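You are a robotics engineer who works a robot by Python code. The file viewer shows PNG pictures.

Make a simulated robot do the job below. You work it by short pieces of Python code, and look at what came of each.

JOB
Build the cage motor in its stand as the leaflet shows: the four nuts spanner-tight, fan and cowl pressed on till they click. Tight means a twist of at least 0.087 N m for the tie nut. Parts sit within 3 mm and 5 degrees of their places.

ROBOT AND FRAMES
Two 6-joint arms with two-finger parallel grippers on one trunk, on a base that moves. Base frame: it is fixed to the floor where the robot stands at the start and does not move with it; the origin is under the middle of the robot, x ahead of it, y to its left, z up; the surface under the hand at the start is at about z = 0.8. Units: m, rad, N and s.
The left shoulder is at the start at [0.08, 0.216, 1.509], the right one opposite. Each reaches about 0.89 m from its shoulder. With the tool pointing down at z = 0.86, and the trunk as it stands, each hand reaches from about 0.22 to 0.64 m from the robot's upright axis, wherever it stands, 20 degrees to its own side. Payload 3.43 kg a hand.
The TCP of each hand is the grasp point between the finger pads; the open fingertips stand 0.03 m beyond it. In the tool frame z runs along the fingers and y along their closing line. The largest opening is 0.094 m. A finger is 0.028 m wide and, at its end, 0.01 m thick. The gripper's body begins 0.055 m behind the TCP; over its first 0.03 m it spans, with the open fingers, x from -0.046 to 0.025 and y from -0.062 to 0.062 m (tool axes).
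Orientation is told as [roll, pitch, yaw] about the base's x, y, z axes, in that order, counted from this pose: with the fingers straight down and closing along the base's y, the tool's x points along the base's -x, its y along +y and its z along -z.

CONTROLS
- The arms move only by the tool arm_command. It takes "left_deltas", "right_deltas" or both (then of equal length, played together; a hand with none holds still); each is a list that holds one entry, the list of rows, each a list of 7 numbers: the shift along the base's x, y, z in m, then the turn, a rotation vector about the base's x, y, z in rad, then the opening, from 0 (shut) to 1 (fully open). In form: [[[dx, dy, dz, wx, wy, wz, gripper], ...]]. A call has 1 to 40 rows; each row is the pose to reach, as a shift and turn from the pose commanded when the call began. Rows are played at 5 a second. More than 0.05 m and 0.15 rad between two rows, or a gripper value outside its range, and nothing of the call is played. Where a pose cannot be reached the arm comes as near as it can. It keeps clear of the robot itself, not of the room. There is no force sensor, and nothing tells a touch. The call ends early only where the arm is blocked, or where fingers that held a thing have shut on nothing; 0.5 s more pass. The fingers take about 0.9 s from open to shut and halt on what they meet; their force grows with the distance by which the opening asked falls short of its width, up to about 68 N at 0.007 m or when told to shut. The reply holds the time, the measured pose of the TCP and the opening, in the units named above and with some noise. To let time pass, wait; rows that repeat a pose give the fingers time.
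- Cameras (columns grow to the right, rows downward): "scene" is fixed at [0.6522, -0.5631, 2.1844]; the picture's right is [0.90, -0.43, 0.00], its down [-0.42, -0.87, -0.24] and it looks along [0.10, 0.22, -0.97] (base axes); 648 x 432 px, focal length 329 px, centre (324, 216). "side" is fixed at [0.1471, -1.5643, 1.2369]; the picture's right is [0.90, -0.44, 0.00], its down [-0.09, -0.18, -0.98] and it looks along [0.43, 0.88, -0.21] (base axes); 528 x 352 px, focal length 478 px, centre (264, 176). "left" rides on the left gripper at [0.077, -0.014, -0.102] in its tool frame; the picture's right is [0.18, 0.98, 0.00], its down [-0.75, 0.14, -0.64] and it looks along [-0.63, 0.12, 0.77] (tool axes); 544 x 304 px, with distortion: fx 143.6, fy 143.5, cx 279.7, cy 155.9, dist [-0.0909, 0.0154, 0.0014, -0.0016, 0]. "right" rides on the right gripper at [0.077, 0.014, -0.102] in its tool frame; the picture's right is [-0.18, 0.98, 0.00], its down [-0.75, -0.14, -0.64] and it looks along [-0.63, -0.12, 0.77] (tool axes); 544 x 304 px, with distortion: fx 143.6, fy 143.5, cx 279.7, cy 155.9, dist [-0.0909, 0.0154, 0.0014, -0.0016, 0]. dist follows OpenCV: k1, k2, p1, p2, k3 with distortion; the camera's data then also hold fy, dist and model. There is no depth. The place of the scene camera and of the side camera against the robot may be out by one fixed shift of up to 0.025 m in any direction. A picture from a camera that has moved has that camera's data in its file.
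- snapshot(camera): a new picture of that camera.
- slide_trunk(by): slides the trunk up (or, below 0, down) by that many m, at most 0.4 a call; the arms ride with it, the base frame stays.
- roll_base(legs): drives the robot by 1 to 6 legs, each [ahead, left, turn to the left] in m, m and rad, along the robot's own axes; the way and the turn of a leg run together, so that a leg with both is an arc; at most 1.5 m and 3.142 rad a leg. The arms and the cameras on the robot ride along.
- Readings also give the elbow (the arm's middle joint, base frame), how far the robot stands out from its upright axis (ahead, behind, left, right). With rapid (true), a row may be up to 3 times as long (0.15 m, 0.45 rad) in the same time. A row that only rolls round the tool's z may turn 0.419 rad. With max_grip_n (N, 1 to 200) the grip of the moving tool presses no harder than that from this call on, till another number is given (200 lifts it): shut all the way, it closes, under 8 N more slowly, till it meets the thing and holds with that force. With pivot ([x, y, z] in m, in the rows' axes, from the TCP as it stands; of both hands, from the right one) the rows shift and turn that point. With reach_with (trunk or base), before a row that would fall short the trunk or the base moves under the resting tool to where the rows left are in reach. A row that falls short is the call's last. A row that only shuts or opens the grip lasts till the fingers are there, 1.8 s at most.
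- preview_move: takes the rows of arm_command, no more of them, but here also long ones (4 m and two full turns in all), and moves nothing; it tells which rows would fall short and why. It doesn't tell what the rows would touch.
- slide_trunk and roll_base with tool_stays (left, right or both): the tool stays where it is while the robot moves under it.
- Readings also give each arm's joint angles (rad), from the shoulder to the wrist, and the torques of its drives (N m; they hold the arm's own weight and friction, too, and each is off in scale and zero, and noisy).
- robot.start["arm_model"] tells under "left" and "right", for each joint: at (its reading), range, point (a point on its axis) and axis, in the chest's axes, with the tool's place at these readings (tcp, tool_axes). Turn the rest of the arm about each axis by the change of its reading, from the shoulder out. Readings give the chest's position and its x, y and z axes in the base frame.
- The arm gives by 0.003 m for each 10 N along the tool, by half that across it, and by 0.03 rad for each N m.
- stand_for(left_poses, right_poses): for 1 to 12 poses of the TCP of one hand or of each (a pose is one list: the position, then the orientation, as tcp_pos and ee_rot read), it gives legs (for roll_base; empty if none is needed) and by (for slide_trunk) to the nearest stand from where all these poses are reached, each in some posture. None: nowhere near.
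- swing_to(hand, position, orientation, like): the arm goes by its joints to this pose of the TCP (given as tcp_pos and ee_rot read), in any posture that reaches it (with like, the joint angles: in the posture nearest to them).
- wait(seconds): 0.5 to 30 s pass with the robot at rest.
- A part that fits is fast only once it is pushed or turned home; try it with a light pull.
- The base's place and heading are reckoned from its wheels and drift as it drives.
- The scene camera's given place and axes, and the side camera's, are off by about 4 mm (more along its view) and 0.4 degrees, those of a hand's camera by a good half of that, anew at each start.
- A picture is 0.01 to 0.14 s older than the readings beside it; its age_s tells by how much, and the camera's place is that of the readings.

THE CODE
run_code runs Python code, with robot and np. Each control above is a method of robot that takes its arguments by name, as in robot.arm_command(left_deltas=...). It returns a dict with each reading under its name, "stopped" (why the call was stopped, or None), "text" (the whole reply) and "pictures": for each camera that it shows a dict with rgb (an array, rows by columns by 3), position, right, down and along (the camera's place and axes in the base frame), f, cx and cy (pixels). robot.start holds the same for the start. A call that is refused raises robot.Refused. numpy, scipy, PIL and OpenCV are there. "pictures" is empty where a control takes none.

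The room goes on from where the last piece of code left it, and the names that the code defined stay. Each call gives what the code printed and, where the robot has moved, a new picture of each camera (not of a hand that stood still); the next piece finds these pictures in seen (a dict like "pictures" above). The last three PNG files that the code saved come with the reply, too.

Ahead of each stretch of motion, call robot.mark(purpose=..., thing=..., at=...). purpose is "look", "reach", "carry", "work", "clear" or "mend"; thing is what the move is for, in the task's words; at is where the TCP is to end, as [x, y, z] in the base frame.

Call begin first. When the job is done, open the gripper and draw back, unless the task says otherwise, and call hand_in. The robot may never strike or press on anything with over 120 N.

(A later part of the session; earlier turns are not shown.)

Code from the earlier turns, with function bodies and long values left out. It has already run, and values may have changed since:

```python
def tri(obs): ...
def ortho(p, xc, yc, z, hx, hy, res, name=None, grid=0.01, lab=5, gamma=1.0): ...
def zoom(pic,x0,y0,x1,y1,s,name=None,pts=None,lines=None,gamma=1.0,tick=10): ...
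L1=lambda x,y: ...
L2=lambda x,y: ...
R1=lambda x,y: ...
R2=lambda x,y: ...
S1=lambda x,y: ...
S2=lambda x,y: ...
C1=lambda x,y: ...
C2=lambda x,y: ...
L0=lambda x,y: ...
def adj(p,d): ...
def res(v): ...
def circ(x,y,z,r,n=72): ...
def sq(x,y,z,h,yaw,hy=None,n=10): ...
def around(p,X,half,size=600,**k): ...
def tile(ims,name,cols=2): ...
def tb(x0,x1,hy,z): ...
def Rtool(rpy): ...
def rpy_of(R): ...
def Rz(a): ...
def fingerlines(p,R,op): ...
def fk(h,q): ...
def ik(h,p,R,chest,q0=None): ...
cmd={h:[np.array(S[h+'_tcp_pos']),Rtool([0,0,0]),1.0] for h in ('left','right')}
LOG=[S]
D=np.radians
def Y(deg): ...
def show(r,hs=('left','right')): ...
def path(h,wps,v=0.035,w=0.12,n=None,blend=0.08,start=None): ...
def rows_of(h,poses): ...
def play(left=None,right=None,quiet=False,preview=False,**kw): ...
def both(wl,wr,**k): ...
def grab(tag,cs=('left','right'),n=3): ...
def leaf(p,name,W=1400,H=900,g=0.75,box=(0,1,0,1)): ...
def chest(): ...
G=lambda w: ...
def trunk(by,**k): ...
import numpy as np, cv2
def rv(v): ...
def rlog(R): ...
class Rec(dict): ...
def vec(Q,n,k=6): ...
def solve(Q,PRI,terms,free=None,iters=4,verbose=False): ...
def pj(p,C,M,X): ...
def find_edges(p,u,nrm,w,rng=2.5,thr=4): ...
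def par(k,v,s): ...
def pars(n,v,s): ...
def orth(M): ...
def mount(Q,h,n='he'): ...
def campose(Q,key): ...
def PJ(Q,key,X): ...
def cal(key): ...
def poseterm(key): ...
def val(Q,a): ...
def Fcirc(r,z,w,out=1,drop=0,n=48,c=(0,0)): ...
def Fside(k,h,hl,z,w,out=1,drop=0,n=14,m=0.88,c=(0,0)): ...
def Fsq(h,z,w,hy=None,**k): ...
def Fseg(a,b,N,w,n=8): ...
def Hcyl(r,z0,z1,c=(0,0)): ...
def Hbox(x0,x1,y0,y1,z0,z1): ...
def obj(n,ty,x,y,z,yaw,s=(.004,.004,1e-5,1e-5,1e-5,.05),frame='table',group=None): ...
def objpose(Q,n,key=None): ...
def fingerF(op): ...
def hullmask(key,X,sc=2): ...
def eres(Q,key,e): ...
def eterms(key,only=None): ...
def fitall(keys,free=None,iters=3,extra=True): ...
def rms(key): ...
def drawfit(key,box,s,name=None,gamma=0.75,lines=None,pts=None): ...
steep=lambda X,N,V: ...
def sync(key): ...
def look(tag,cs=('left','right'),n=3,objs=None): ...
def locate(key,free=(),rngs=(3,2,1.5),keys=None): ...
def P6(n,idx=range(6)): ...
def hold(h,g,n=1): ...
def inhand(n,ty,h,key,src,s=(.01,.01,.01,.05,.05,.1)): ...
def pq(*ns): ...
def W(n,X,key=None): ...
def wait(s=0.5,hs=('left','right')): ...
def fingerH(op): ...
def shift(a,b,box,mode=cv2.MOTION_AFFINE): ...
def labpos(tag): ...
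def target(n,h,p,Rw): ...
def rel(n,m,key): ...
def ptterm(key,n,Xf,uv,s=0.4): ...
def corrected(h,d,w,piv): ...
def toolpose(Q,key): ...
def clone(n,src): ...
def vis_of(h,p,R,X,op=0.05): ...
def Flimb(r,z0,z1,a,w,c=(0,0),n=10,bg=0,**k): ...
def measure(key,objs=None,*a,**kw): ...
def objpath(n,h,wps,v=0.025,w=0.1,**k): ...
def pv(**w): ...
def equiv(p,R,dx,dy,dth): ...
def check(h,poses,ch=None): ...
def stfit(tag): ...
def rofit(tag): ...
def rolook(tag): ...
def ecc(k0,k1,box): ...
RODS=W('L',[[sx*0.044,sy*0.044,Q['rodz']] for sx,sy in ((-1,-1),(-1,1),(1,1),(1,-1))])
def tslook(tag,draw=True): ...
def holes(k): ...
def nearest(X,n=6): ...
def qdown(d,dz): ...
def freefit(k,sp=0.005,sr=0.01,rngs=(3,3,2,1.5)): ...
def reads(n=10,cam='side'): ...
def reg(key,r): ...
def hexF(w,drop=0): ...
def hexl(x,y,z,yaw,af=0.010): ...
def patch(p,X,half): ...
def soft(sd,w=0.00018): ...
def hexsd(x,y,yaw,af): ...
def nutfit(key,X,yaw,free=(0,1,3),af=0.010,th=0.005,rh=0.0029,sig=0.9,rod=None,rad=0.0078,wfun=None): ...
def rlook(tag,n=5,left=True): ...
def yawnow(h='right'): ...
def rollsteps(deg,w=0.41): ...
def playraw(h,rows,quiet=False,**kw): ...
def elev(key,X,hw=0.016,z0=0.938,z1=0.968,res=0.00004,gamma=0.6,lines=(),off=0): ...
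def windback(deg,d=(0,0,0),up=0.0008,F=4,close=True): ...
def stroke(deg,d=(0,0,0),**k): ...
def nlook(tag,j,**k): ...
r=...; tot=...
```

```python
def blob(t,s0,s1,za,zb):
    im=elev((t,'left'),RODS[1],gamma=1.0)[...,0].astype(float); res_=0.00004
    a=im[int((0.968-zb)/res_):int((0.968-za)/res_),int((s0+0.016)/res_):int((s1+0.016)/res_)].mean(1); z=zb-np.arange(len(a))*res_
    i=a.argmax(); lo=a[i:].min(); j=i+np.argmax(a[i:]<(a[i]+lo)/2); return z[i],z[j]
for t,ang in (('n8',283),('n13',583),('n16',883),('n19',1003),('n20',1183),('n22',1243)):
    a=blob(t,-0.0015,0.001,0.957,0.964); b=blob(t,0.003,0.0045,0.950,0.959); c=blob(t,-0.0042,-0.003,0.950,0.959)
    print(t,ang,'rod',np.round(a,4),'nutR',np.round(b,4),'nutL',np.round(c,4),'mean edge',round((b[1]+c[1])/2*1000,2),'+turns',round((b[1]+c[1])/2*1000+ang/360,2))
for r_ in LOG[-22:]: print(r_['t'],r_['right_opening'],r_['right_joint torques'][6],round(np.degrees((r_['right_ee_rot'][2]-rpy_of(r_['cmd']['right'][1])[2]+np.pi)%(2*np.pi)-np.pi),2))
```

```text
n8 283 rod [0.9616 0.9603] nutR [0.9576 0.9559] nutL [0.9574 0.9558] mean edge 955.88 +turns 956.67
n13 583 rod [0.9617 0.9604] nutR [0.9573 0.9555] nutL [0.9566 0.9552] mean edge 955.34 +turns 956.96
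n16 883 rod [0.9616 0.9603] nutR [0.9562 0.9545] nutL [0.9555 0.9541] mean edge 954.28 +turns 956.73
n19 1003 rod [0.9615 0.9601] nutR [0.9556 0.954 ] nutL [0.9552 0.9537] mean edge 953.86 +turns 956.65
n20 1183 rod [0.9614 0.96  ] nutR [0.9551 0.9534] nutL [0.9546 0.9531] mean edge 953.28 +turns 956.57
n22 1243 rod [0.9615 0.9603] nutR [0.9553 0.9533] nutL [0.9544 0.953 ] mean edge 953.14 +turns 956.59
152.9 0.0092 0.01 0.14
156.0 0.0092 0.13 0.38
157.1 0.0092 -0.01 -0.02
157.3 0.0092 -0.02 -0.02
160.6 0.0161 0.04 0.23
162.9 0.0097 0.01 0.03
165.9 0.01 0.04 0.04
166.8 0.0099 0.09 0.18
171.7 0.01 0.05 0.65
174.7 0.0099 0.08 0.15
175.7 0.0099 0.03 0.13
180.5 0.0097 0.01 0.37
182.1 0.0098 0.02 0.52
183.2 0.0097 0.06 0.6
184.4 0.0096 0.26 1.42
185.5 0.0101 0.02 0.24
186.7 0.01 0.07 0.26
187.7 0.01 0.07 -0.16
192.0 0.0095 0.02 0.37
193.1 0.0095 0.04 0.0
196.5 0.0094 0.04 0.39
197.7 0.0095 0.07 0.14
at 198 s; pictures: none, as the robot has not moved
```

```python
r=stroke(10); tot+=10
CC=cmd['right'][0].copy()+[-0.0002,0,0.0002]     # command pose with the tool's axis on the rod
ECC_=0.0055
def offpose(yaw,side,e=ECC_,dz=0,g=0.0,c=None):
    c=CC if c is None else c; a=D(yaw); return (c+side*e*np.array([np.cos(a),np.sin(a),0])+[0,0,dz],Y(yaw),g)
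g=G(0.0155)
if r['right_opening']<0.0101:
    ps=[offpose(119,-1,0,0,g)]+[offpose(119,-1,0,0.005,g)]+[offpose(119-60*s,-1,ECC_*s,0.006,g) for s in np.linspace(0,1,9)[1:]]+[offpose(59,-1,dz=0.002,g=g),offpose(59,-1,g=g),offpose(59,-1,g=0.0)]
    r=play(right=ps); nlook('n25',1,left=False)
    ya=59
    while r['right_opening']<0.0101 and ya>-140:
        r=play(right=[offpose(ya-s,-1) for s in np.linspace(0,33,5)[1:]]); ya-=33; tot+=33; print('total',tot,'yaw',ya)
nlook('n26',1,n=8)
tile([elev(('n26','left'),RODS[1]),zoom(cal(('n26','right')),260,110,300,150,15,gamma=0.6)],'a.png',2)
```

```text
right t=198.5 pos [0.3961, -0.2707, 0.9798] cmd [ 0.3959 -0.2774  0.977 ] rot [0.0, -0.002, 2.082] open 0.0096 
   q [-0.703, 0.171, 0.0, 1.604, 0.002, -1.775, -1.372] tau [0.37, 10.64, 0.47, 9.37, -0.14, -0.54, 0.07]
chest [-0.0012, -0.3257, 1.5079] [-0.839, 0.001]
right t=202.5 pos [0.3932, -0.2736, 0.981] cmd [ 0.3928 -0.2821  0.9772] rot [0.0, -0.003, 1.035] open 0.01 
   q [-0.702, 0.155, 0.0, 1.625, 0.0, -1.777, -0.33] tau [0.95, 11.13, 0.43, 9.63, -0.03, -0.47, -0.04]
chest [-0.0013, -0.3258, 1.5079] [-0.839, 0.001]
('n25', 'right') {'stand': (5, 0.42), 'standb': (21, 0.3), 'cowl': (48, 0.25), 'nb': (12, 0.36), 'rh': (1, 0.29), 'S': (5, 0.67), 'TS': (27, 0.55)}
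('n25', 'right') tool [ 0.3936 -0.277   0.9815] [ 0.0569 -0.1027 59.3489] cmd-actual mm [-0.7266 -5.1778 -4.3361] deg [-0.1174  0.0037 -0.3489]
tip-rod mm [ -3.1   -4.37 -10.26] yaw 59.0
right t=203.7 pos [0.3925, -0.2712, 0.98] cmd [ 0.3907 -0.2798  0.9772] rot [0.001, -0.005, 0.452] open 0.01 
   q [-0.709, 0.155, 0.0, 1.625, 0.0, -1.775, 0.26] tau [0.18, 12.41, 0.45, 9.54, -0.12, -0.25, 0.02]
chest [-0.0017, -0.3254, 1.5063] [-0.839, 0.001]
total 1314 yaw 26
right t=204.8 pos [0.3903, -0.2683, 0.9798] cmd [ 0.3902 -0.2767  0.9772] rot [0.008, -0.002, -0.118] open 0.01 
   q [-0.716, 0.159, 0.0, 1.621, 0.002, -1.773, 0.836] tau [1.18, 12.27, 0.0, 10.14, -0.22, -0.33, 0.07]
chest [-0.0012, -0.3256, 1.5074] [-0.839, 0.001]
total 1347 yaw -7
right t=205.9 pos [0.3919, -0.2649, 0.9796] cmd [ 0.3914 -0.2739  0.9772] rot [-0.001, 0.0, -0.692] open 0.01 
   q [-0.719, 0.169, 0.0, 1.606, 0.0, -1.775, 1.419] tau [0.74, 12.67, 0.32, 10.63, 0.11, -0.19, 0.02]
chest [-0.0013, -0.3258, 1.5074] [-0.839, 0.001]
total 1380 yaw -40
right t=207.1 pos [0.3946, -0.2637, 0.979] cmd [ 0.3941 -0.2722  0.9772] rot [-0.002, -0.001, -1.269] open 0.01 
   q [-0.719, 0.18, 0.0, 1.592, 0.0, -1.775, 1.991] tau [0.0, 12.05, 0.41, 10.08, 0.21, -0.16, 0.02]
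chest [-0.0014, -0.3259, 1.5074] [-0.839, 0.001]
total 1413 yaw -73
right t=208.3 pos [0.3974, -0.2627, 0.9799] cmd [ 0.3972 -0.2721  0.9772] rot [0.001, 0.003, -1.847] open 0.01 
   q [-0.714, 0.182, 0.0, 1.59, 0.0, -1.768, 2.566] tau [-0.82, 13.08, 0.75, 10.92, 0.04, -0.11, -0.01]
chest [-0.001, -0.3256, 1.5074] [-0.839, 0.001]
total 1446 yaw -106
right t=209.4 pos [0.3997, -0.2645, 0.9806] cmd [ 0.3998 -0.2738  0.9772] rot [-0.004, -0.001, -2.3] open 0.0104 
   q [-0.705, 0.185, 0.0, 1.585, 0.003, -1.77, 3.011] tau [1.24, 12.49, 0.47, 10.46, -0.3, -0.35, 0.04]
chest [-0.0007, -0.3246, 1.5085] [-0.839, 0.001]
total 1479 yaw -139
('n26', 'right') {'stand': (5, 0.15), 'standb': (18, 0.06), 'cowl': (48, 0.18), 'nb': (10, 0.14), 'TS': (25, 0.57)}
('n26', 'left') {'stand': (10, 0.24), 'standb': (30, 0.21), 'cowl': (10, 0.57), 'rh': (19, 0.36), 'S': (23, 0.27), 'TS': (19, 0.54), 'fing': (27, 0.12)}
('n26', 'right') tool [ 0.4001 -0.2679  0.981 ] [  -0.222    -0.0546 -131.79  ] cmd-actual mm [-0.2425 -5.9335 -3.7801] deg [-0.1198 -0.1949 -7.2099]
tip-rod mm [  3.28   4.7  -10.81] yaw -139.0
at 209 s; pictures: scene, right, side, a.png
```

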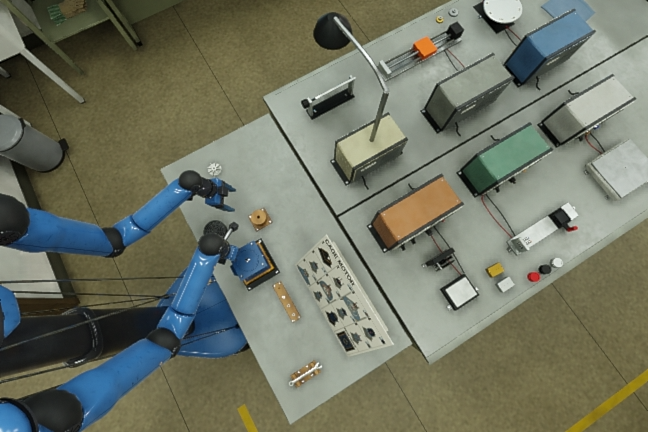

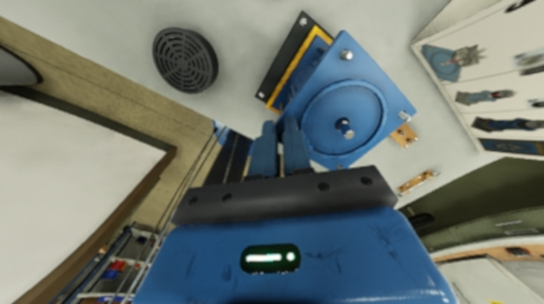

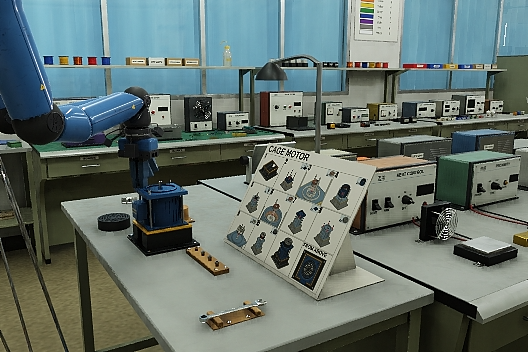

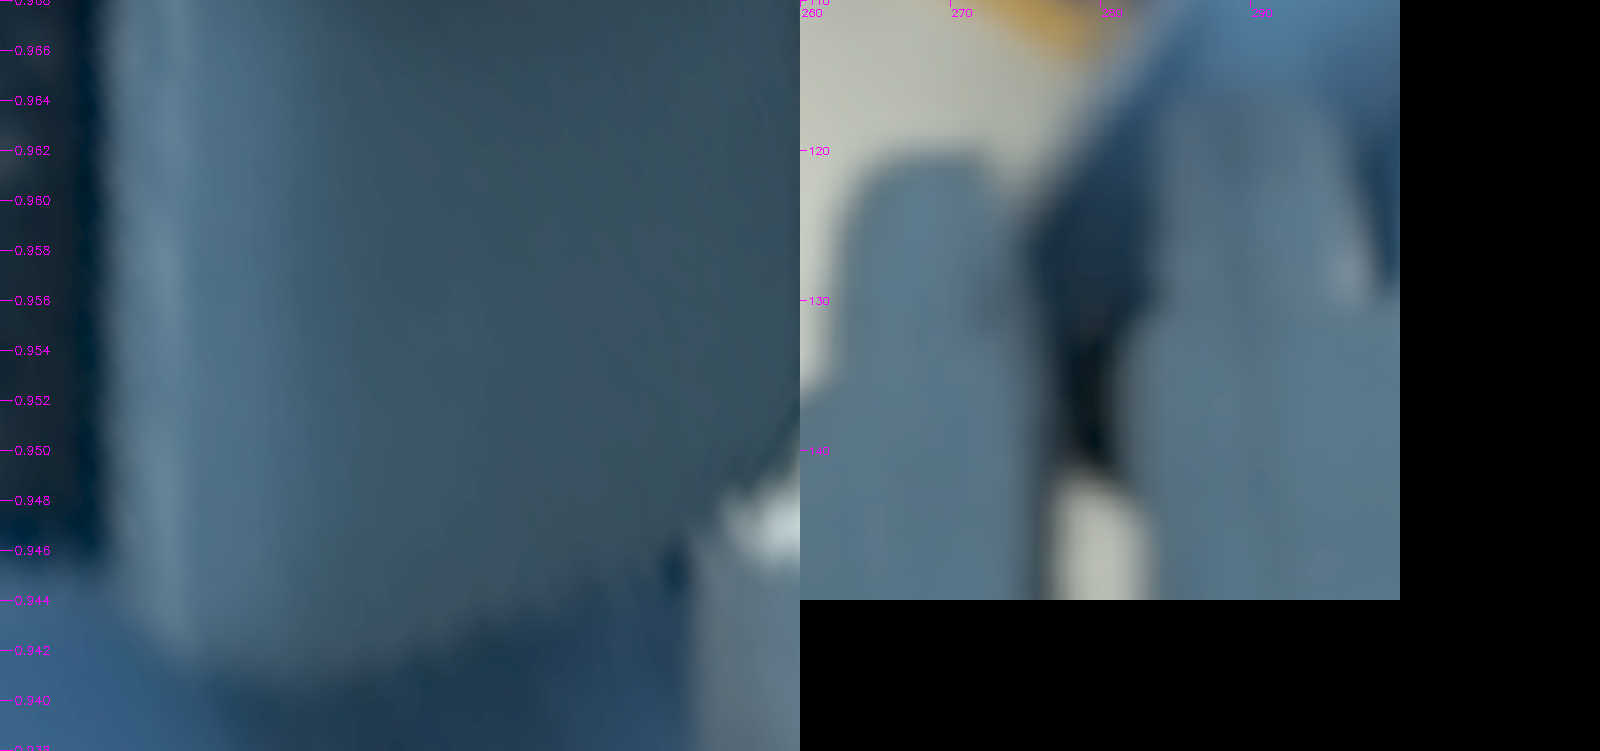

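```python
print(LOG[-1]['text'])
print(robot.preview_move(right_deltas=[[[0,0,0,0,0,0.03,0]]])['text'][:300])
print(robot.preview_move(right_deltas=[[[0,0,0,0,0,0.0,0]]])['text'][:300])
print(robot.preview_move(right_deltas=[[[0,0,0,0,0,-0.1,0]]])['text'][:300])
```

```text
t: 209.4
left_tcp_pos: [0.471, -0.0592, 0.9667]
left_ee_rot: [0.001, -0.349, -0.441]
left_opening: 0.071
left_joint angles: [0.234, -0.051, 0.0, 1.791, 0.216, -1.466, -0.67]
left_joint torques: [0.89, 7.66, -0.19, 6.76, -0.05, 0.53, 0.04]
left_elbow: [0.0974, -0.1042, 1.1439]
right_tcp_pos: [0.3997, -0.2645, 0.9806]
right_ee_rot: [-0.004, -0.001, -2.3]
right_opening: 0.0104
right_joint angles: [-0.705, 0.185, 0.0, 1.585, 0.003, -1.77, 3.011]
right_joint torques: [1.24, 12.49, 0.47, 10.46, -0.3, -0.35, 0.04]
right_elbow: [0.1593, -0.4745, 1.159]
right hand out of reach, approached as far as the arm can: row 4 (row 4: joint 6 at its end (1 is at the shoulder); short by 0.0 m and 0.122 rad)
right joints allow a turn about the tool's z of: [0.0, -5.934]
trunk travel left (down, up): [-0.839, 0.001]
robot x, y, heading: [-0.0005, -0.3279, 0.006]
stands out: [0.513, 0.341, 0.346, 0.33]
chest position: [-0.0007, -0.3246, 1.5085]
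chest axes: [[1.0, 0.0043, -0.0001], [-0.0043, 1.0, -0.0005], [0.0001, 0.0005, 1.0]]
every row is in reach
every row is in reach
right hand would fall short: row 1 (row 1: joint 6 at its end (1 is at the shoulder); short by 0.001 m and 0.105 rad; no clear posture reaches the last pose from here; it does with the base 0.1 m ahead and 0.0 to the left; it does with the tool turned by [0.384, 0.349, 0.0] rad about the base axes;
at 209 s; pictures: scene, side
```

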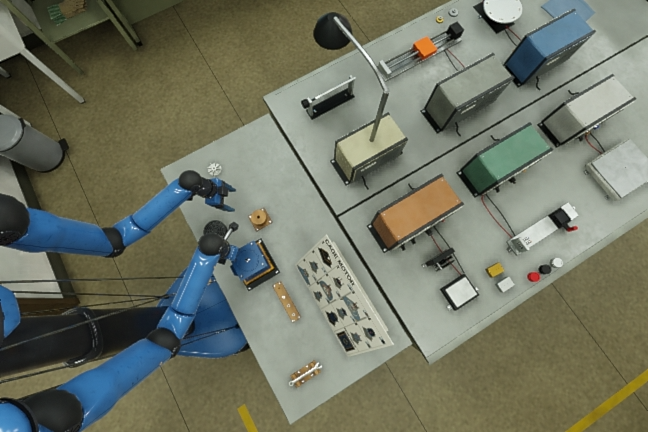

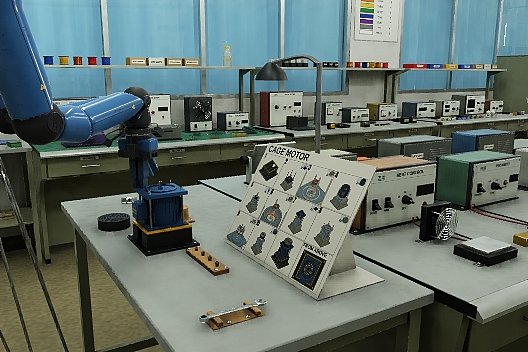

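```python
cmd['right'][1]=Y(-132.1); tot=1472
ps=[(cmd['right'][0],cmd['right'][1],g)]+[offpose(-132.1+60*s,-1,g=g) for s in np.linspace(0,1,9)[1:]]
r=play(right=ps); nlook('n27',1,n=8)
x,y=RODS[1,:2]
tile([elev(('n27','left'),RODS[1]),elev(('n27','left'),RODS[1],lines=[hexl(x,y,0.9542,D(-72)),hexl(x,y,0.9494,D(-72))]),ortho(cal(('n27','right')),x,y,0.954,0.012,0.012,0.00004,grid=0,gamma=0.7)],'a.png',2)
o=nutfit(('n27','right'),np.array([x,y,0.954]),D(-72),rod=0.9612,rad=0.007); print(o['v'],np.degrees(o['yaw']),o['rms'])
```

```text
right t=211.8 pos [0.3954, -0.2647, 0.9803] cmd [ 0.394  -0.2722  0.9772] rot [0.003, -0.002, -1.248] open 0.015 
   q [-0.717, 0.178, 0.0, 1.595, -0.002, -1.772, 1.967] tau [0.05, 12.61, 0.22, 9.24, 0.08, -0.02, 0.03]
chest [-0.0007, -0.325, 1.5085] [-0.839, 0.001]
('n27', 'right') {'stand': (5, 0.73), 'standb': (23, 0.14), 'cowl': (11, 0.16), 'rh': (15, 0.44), 'S': (14, 0.65), 'TS': (6, 1.08)}
('n27', 'left') {'stand': (10, 0.3), 'standb': (30, 0.32), 'cowl': (10, 0.4), 'rh': (19, 0.4), 'S': (22, 0.32), 'TS': (20, 0.51), 'fing': (27, 0.12)}
('n27', 'right') tool [ 0.3945 -0.2669  0.9796] [  0.0842  -0.0728 -71.2956] cmd-actual mm [-0.5298 -5.3066 -2.4464] deg [ 0.0427  0.1028 -0.8044]
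tip-rod mm [ -2.1    5.62 -12.15] yaw -72.1
[ 396.1323 -271.7597  954.      -14.515    10.        2.9       0.9       5.    ] -83.16493975093525 0.3424126106612107
at 212 s; pictures: scene, right, side, a.png
```

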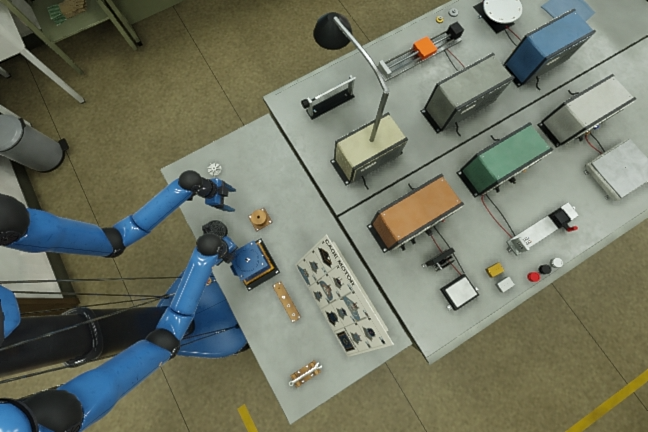

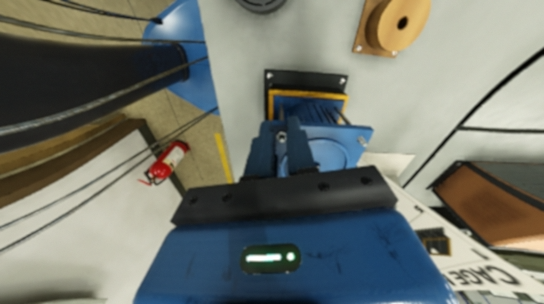

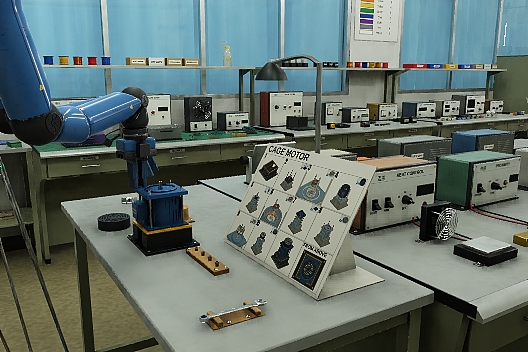

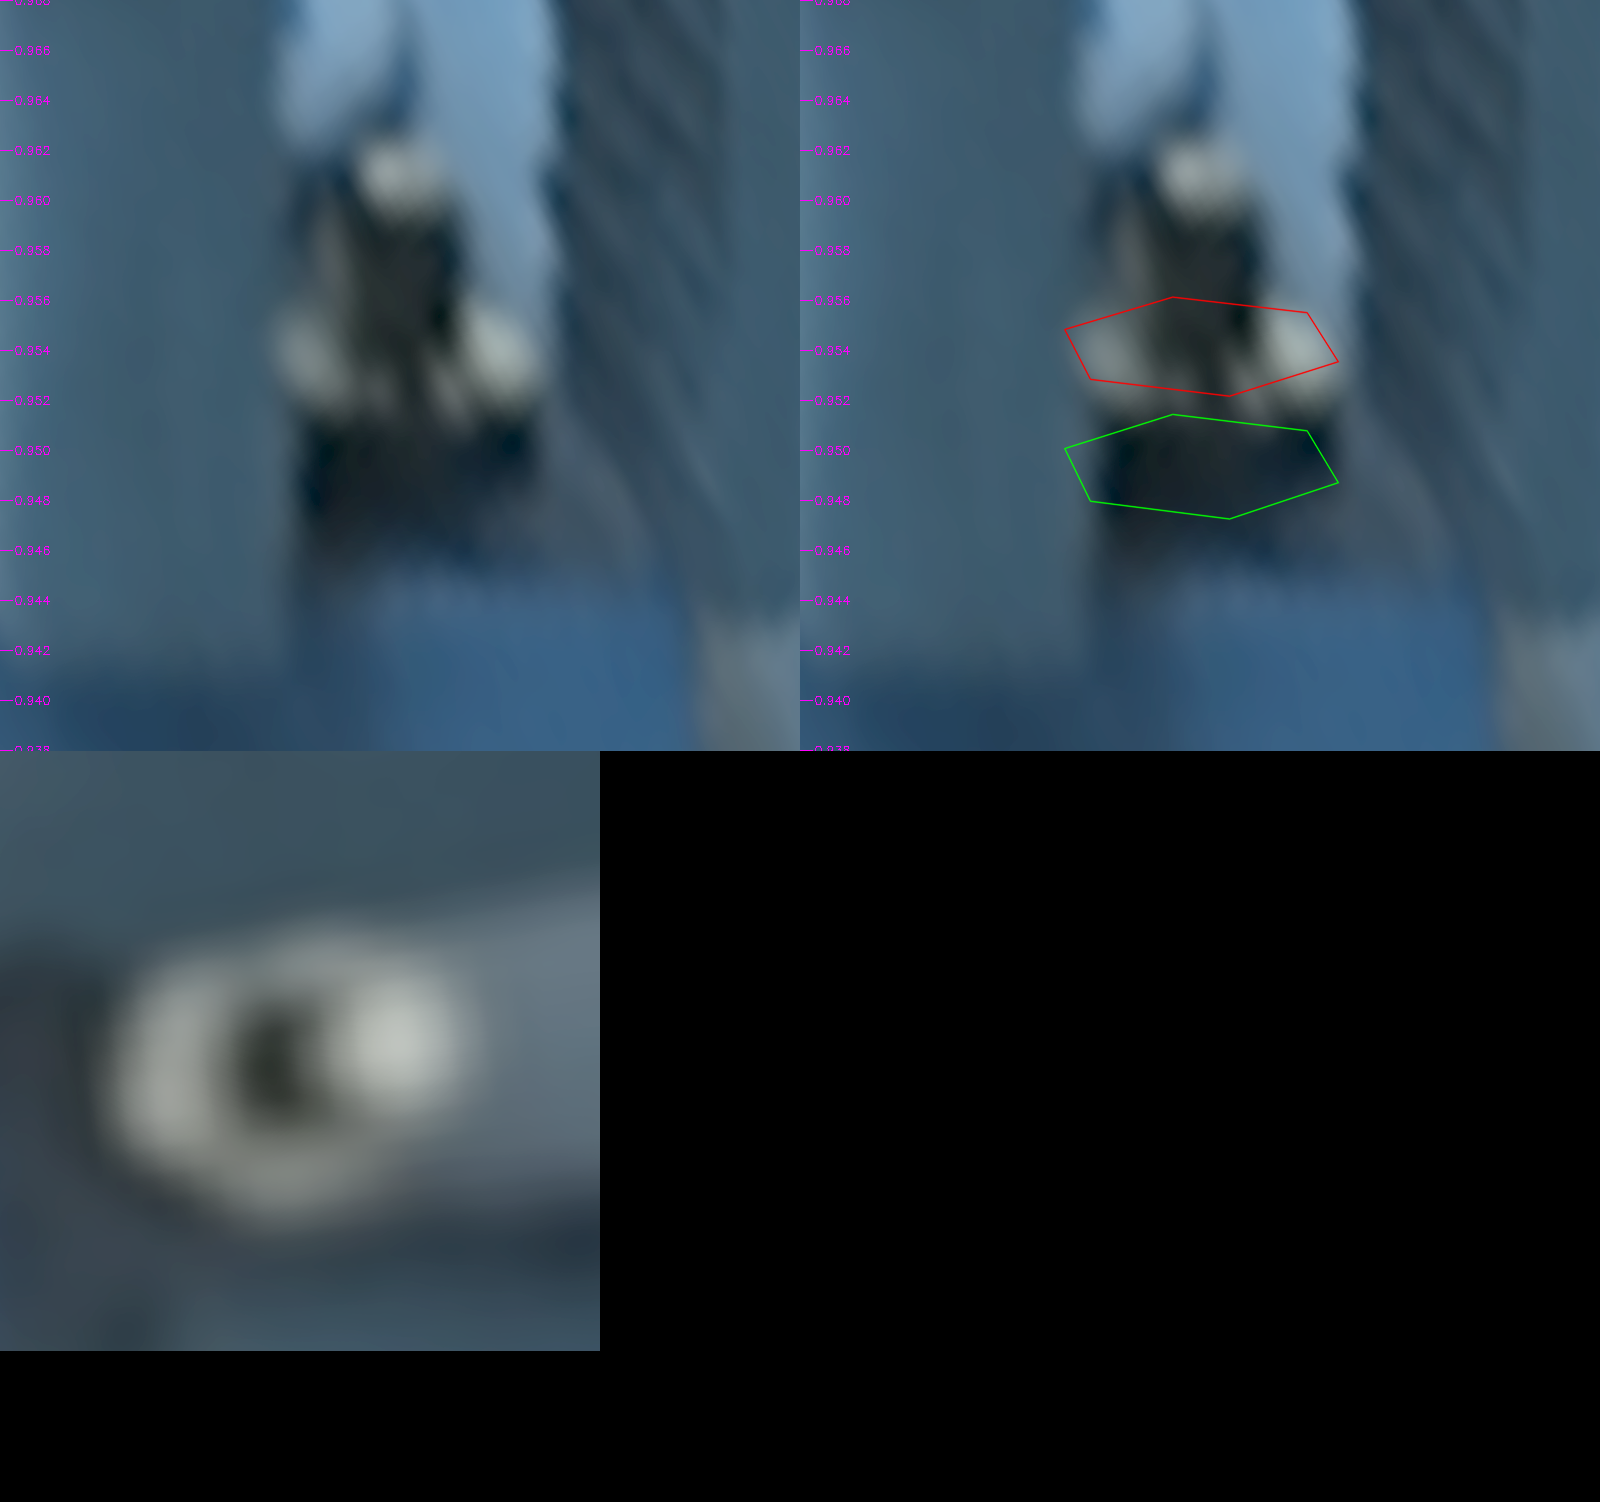

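```python
r=play(right=[offpose(-72.1,-1,dz=0.0005)])
r=play(right=[offpose(-72.1-s,-1,dz=0.0005) for s in np.linspace(0,22,4)[1:]]); nlook('n28',1,n=8)
tile([elev(('n27','left'),RODS[1]),elev(('n28','left'),RODS[1]),ortho(cal(('n27','right')),x,y,0.954,0.012,0.012,0.00004,grid=0,gamma=0.7),ortho(cal(('n28','right')),x,y,0.954,0.012,0.012,0.00004,grid=0,gamma=0.7)],'a.png',2)
```

```text
right t=212.5 pos [0.3941, -0.2643, 0.9803] cmd [ 0.394  -0.2722  0.9777] rot [0.001, -0.003, -1.249] open 0.0091 
   q [-0.717, 0.176, 0.0, 1.599, -0.002, -1.775, 1.97] tau [-0.19, 12.7, 0.64, 10.4, 0.03, -0.09, 0.01]
chest [-0.0004, -0.3251, 1.5085] [-0.839, 0.001]
right t=213.5 pos [0.3972, -0.263, 0.9802] cmd [ 0.3961 -0.2719  0.9777] rot [-0.004, -0.004, -1.641] open 0.009 
   q [-0.714, 0.185, 0.0, 1.587, 0.0, -1.777, 2.358] tau [0.28, 15.66, 0.51, 10.54, -0.06, 0.47, 0.04]
chest [-0.0015, -0.3254, 1.5077] [-0.839, 0.001]
('n28', 'right') {'stand': (5, 0.45), 'standb': (18, 0.2), 'cowl': (19, 0.15), 'rh': (8, 0.53), 'S': (4, 0.86), 'TS': (11, 0.21)}
('n28', 'left') {'stand': (10, 0.18), 'standb': (30, 0.33), 'cowl': (10, 0.26), 'rh': (19, 0.35), 'S': (29, 0.36), 'TS': (21, 0.43), 'fing': (27, 0.14)}
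('n28', 'right') tool [ 0.3964 -0.267   0.981 ] [ -0.1964  -0.1835 -93.9702] cmd-actual mm [-0.3749 -4.9183 -3.296 ] deg [ 0.1692 -0.2088 -0.1295]
tip-rod mm [ -0.34   5.41 -10.8 ] yaw -94.1
at 213 s; pictures: scene, right, side, a.png
```

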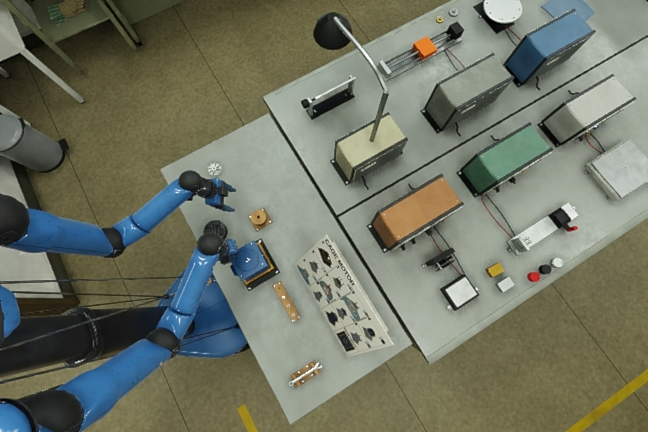

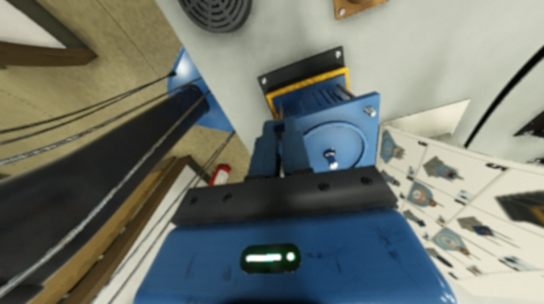

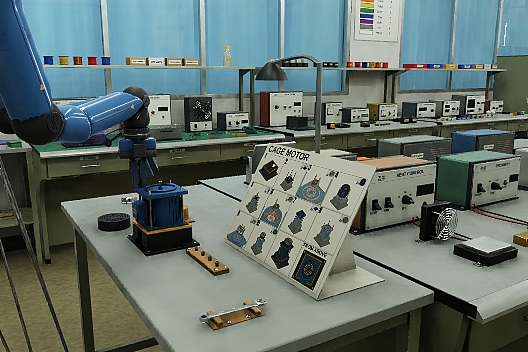

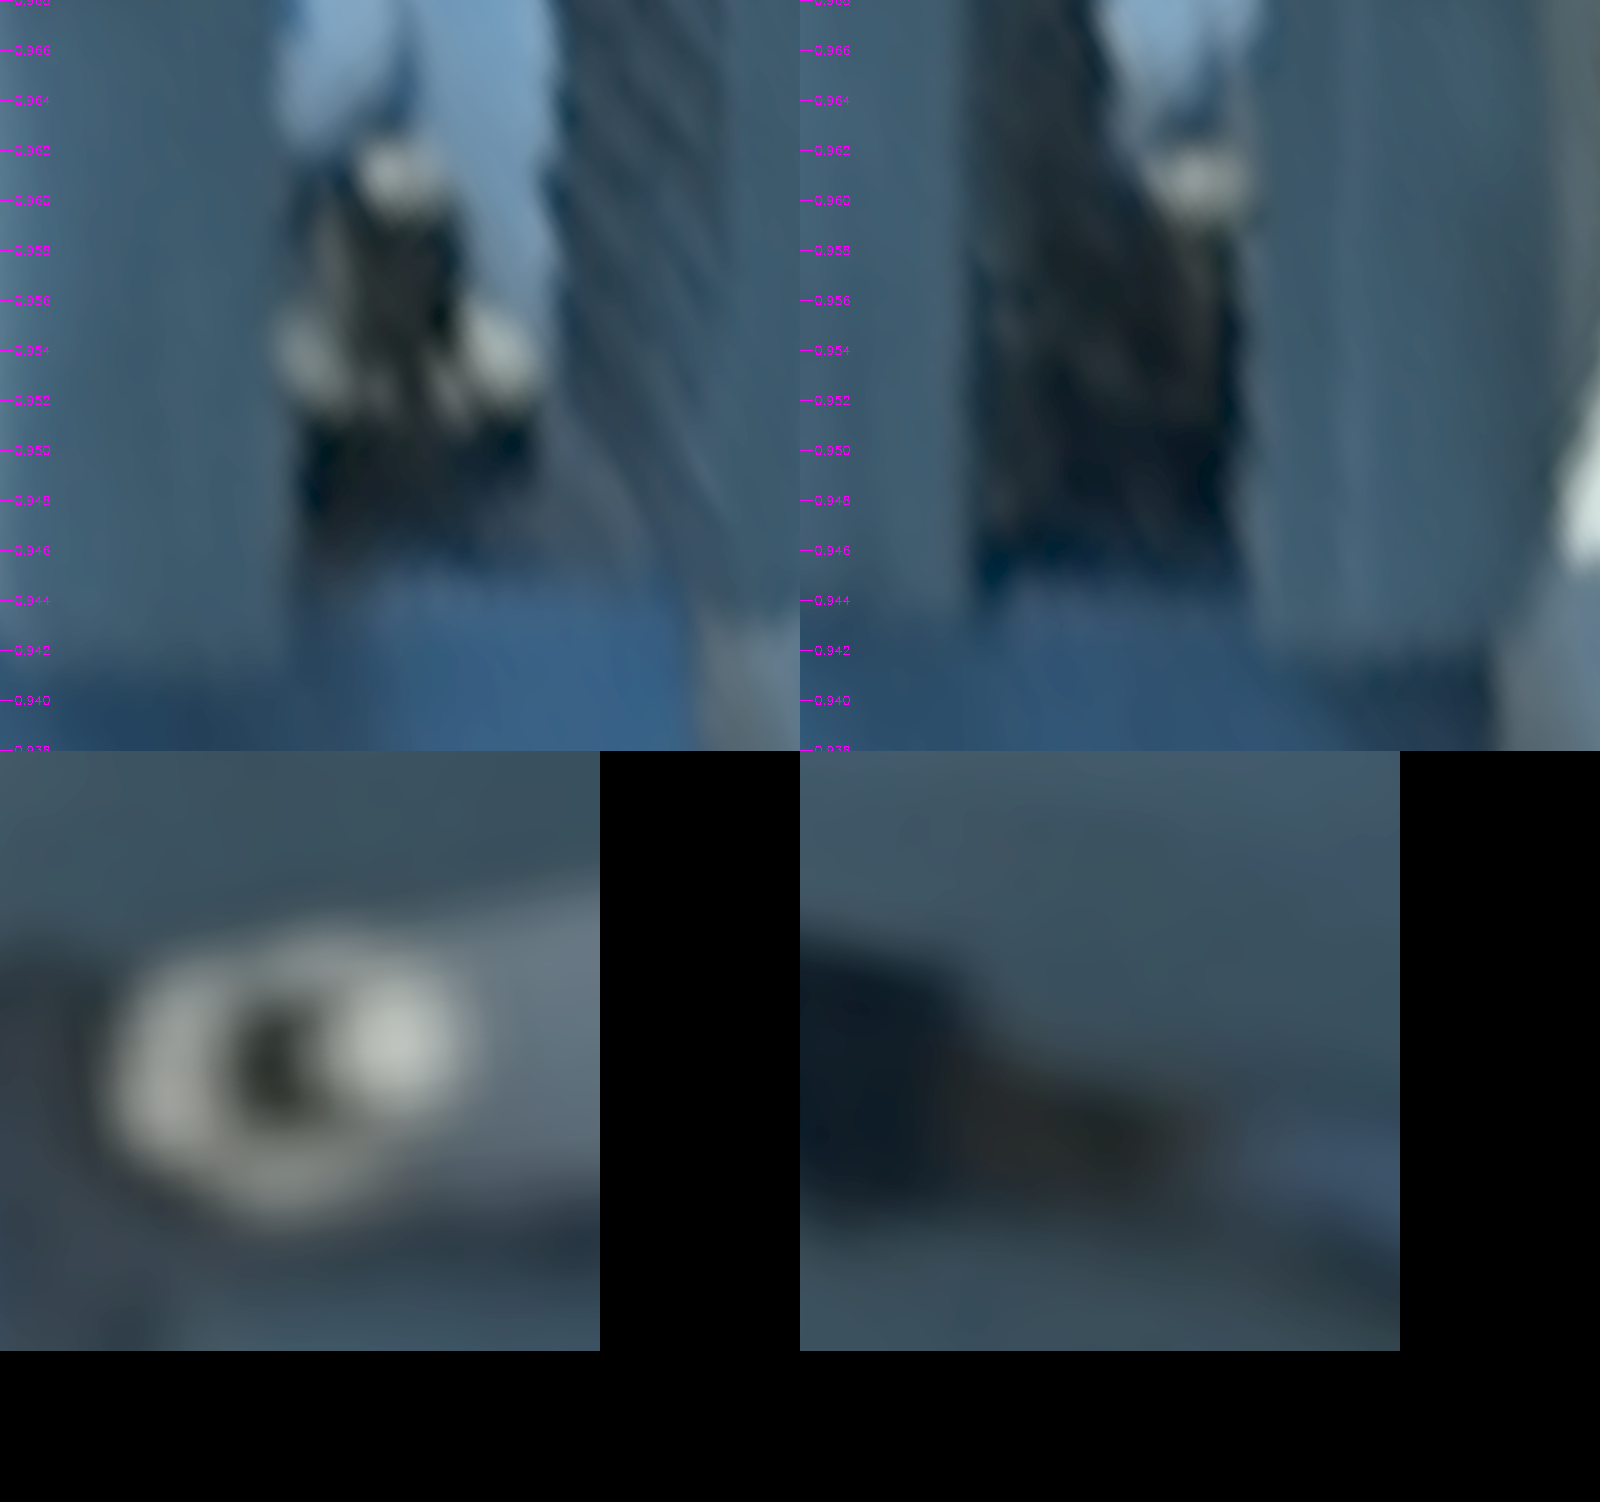

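```python
tot=1494
r=play(right=[offpose(-94.1-s,-1,dz=0.0005) for s in np.linspace(0,28,5)],max_grip_n=2); tot+=28; nlook('n29',1,n=8)
tile([elev(('n29','left'),RODS[1]),ortho(cal(('n29','right')),x,y,0.954,0.012,0.012,0.00004,grid=0,gamma=0.6)],'a.png',2)
```

```text
right t=215.9 pos [0.3984, -0.2642, 0.9811] cmd [ 0.3986 -0.2728  0.9777] rot [0.0, -0.004, -2.128] open 0.0098 
   q [-0.71, 0.187, 0.0, 1.585, -0.003, -1.775, 2.841] tau [0.66, 14.37, 0.76, 11.25, -0.49, 0.35, 0.01]
chest [-0.0016, -0.325, 1.5077] [-0.839, 0.001]
('n29', 'right') {'stand': (7, 0.21), 'standb': (18, 0.13), 'cowl': (42, 0.2), 'nb': (5, 0.18), 'S': (1, 0.91), 'TS': (22, 0.23)}
('n29', 'left') {'stand': (10, 0.35), 'standb': (30, 0.32), 'cowl': (10, 0.25), 'rh': (19, 0.3), 'S': (21, 0.37), 'TS': (18, 0.39), 'fing': (27, 0.13)}
('n29', 'right') tool [ 0.3987 -0.2679  0.9808] [   0.0964   -0.2015 -121.8401] cmd-actual mm [-0.0954 -4.8652 -3.1417] deg [ 0.222  -0.0249 -0.2601]
tip-rod mm [  2.     4.5  -10.95] yaw -122.1
at 216 s; pictures: scene, right, side, a.png
```

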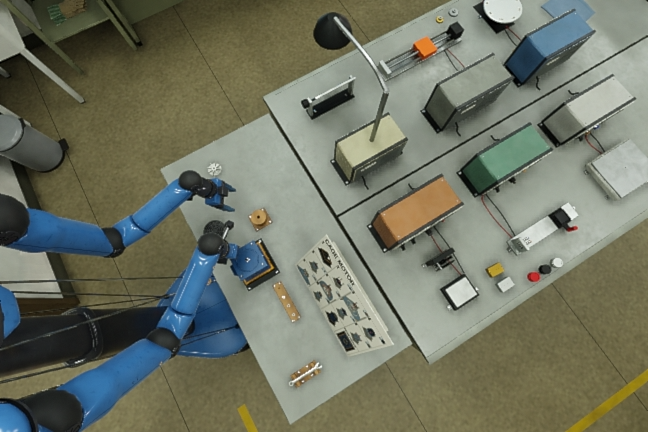

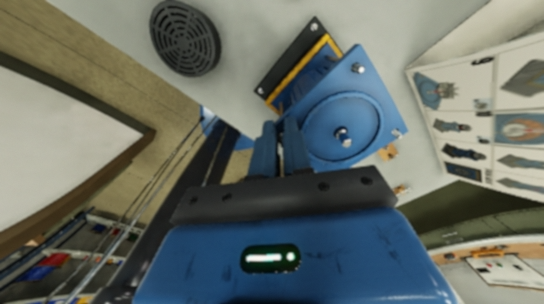

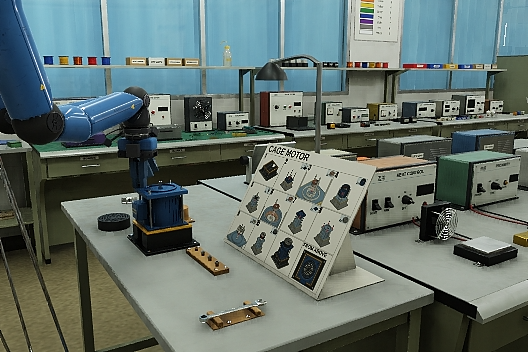

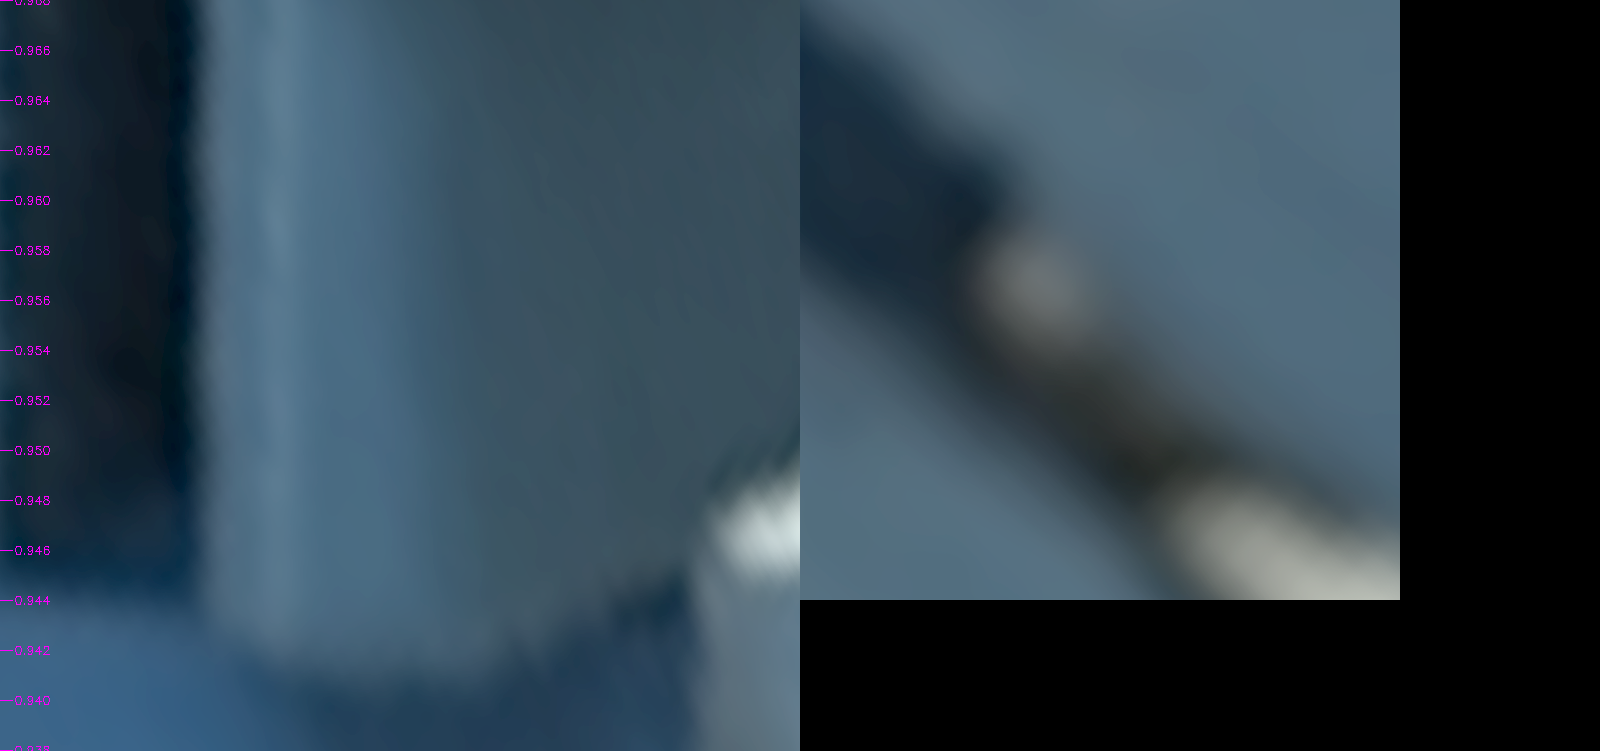

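```python
ya=-122.1
ps=[offpose(ya,-1,dz=0.0005,g=g)]+[offpose(ya+180*s,-1,dz=0.0005,g=g) for s in np.linspace(0,1,23)[1:]]+[offpose(ya+180,-1,dz=0.0005)]
r=play(right=ps,max_grip_n=2); ya+=180
while r['right_opening']<0.0106 and ya>-80:
    r=play(right=[offpose(ya-s,-1,dz=0.0005) for s in np.linspace(0,35,6)[1:]]); ya-=35; tot+=35; print('total',tot,'yaw',ya)
nlook('n30',1,n=8)
tile([elev(('n27','left'),RODS[1]),elev(('n30','left'),RODS[1]),ortho(cal(('n30','right')),x,y,0.954,0.012,0.012,0.00004,grid=0,gamma=0.6)],'a.png',2)
```

```text
right t=221.6 pos [0.394, -0.2732, 0.9802] cmd [ 0.3927 -0.2821  0.9777] rot [0.002, 0.002, 1.015] open 0.0098 
   q [-0.702, 0.159, 0.0, 1.62, 0.0, -1.78, -0.311] tau [1.2, 12.12, 0.39, 10.54, -0.27, -0.43, -0.02]
chest [-0.0004, -0.3257, 1.5074] [-0.839, 0.001]
right t=223.0 pos [0.392, -0.2715, 0.9805] cmd [ 0.3906 -0.2796  0.9777] rot [0.002, -0.005, 0.411] open 0.009 
   q [-0.71, 0.154, 0.0, 1.628, 0.0, -1.775, 0.305] tau [-0.14, 11.29, 0.63, 10.08, 0.0, -0.7, 0.05]
chest [0.0001, -0.3261, 1.5074] [-0.839, 0.001]
total 1557 yaw 22.900000000000006
right t=224.3 pos [0.3918, -0.2679, 0.9802] cmd [ 0.3903 -0.2763  0.9777] rot [0.002, -0.001, -0.206] open 0.0089 
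   q [-0.716, 0.161, 0.0, 1.618, 0.0, -1.777, 0.927] tau [0.62, 14.34, 0.63, 11.19, -0.21, -0.19, 0.07]
chest [0.0, -0.3261, 1.5074] [-0.839, 0.001]
total 1592 yaw -12.099999999999994
right t=225.6 pos [0.3928, -0.2635, 0.9802] cmd [ 0.3919 -0.2734  0.9777] rot [0.0, 0.001, -0.813] open 0.009 
   q [-0.719, 0.171, 0.0, 1.606, 0.0, -1.775, 1.536] tau [0.39, 12.83, 0.4, 10.09, 0.04, -0.31, 0.05]
chest [-0.0006, -0.3262, 1.5075] [-0.839, 0.001]
total 1627 yaw -47.099999999999994
right t=226.9 pos [0.3962, -0.2638, 0.9806] cmd [ 0.3949 -0.272   0.9777] rot [0.001, 0.003, -1.421] open 0.0089 
   q [-0.714, 0.178, 0.0, 1.597, 0.002, -1.77, 2.142] tau [-0.65, 12.21, 0.66, 10.82, -0.03, -0.57, 0.06]
chest [-0.0008, -0.3257, 1.5075] [-0.839, 0.001]
total 1662 yaw -82.1
('n30', 'right') {'stand': (5, 1.09), 'standb': (23, 0.1), 'cowl': (15, 0.14), 'rh': (12, 0.44), 'S': (11, 0.68), 'TS': (5, 2.21)}
('n30', 'left') {'stand': (10, 0.25), 'standb': (30, 0.23), 'cowl': (10, 0.72), 'rh': (19, 0.3), 'S': (27, 0.28), 'TS': (9, 1.5), 'fing': (26, 0.12)}
('n30', 'right') tool [ 0.3954 -0.2666  0.9807] [  0.0834   0.1619 -81.4564] cmd-actual mm [-0.448  -5.3278 -2.989 ] deg [-0.1721  0.0594 -0.6435]
tip-rod mm [ -1.28   5.97 -11.1 ] yaw -82.1
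at 227 s; pictures: scene, right, side, a.png
```

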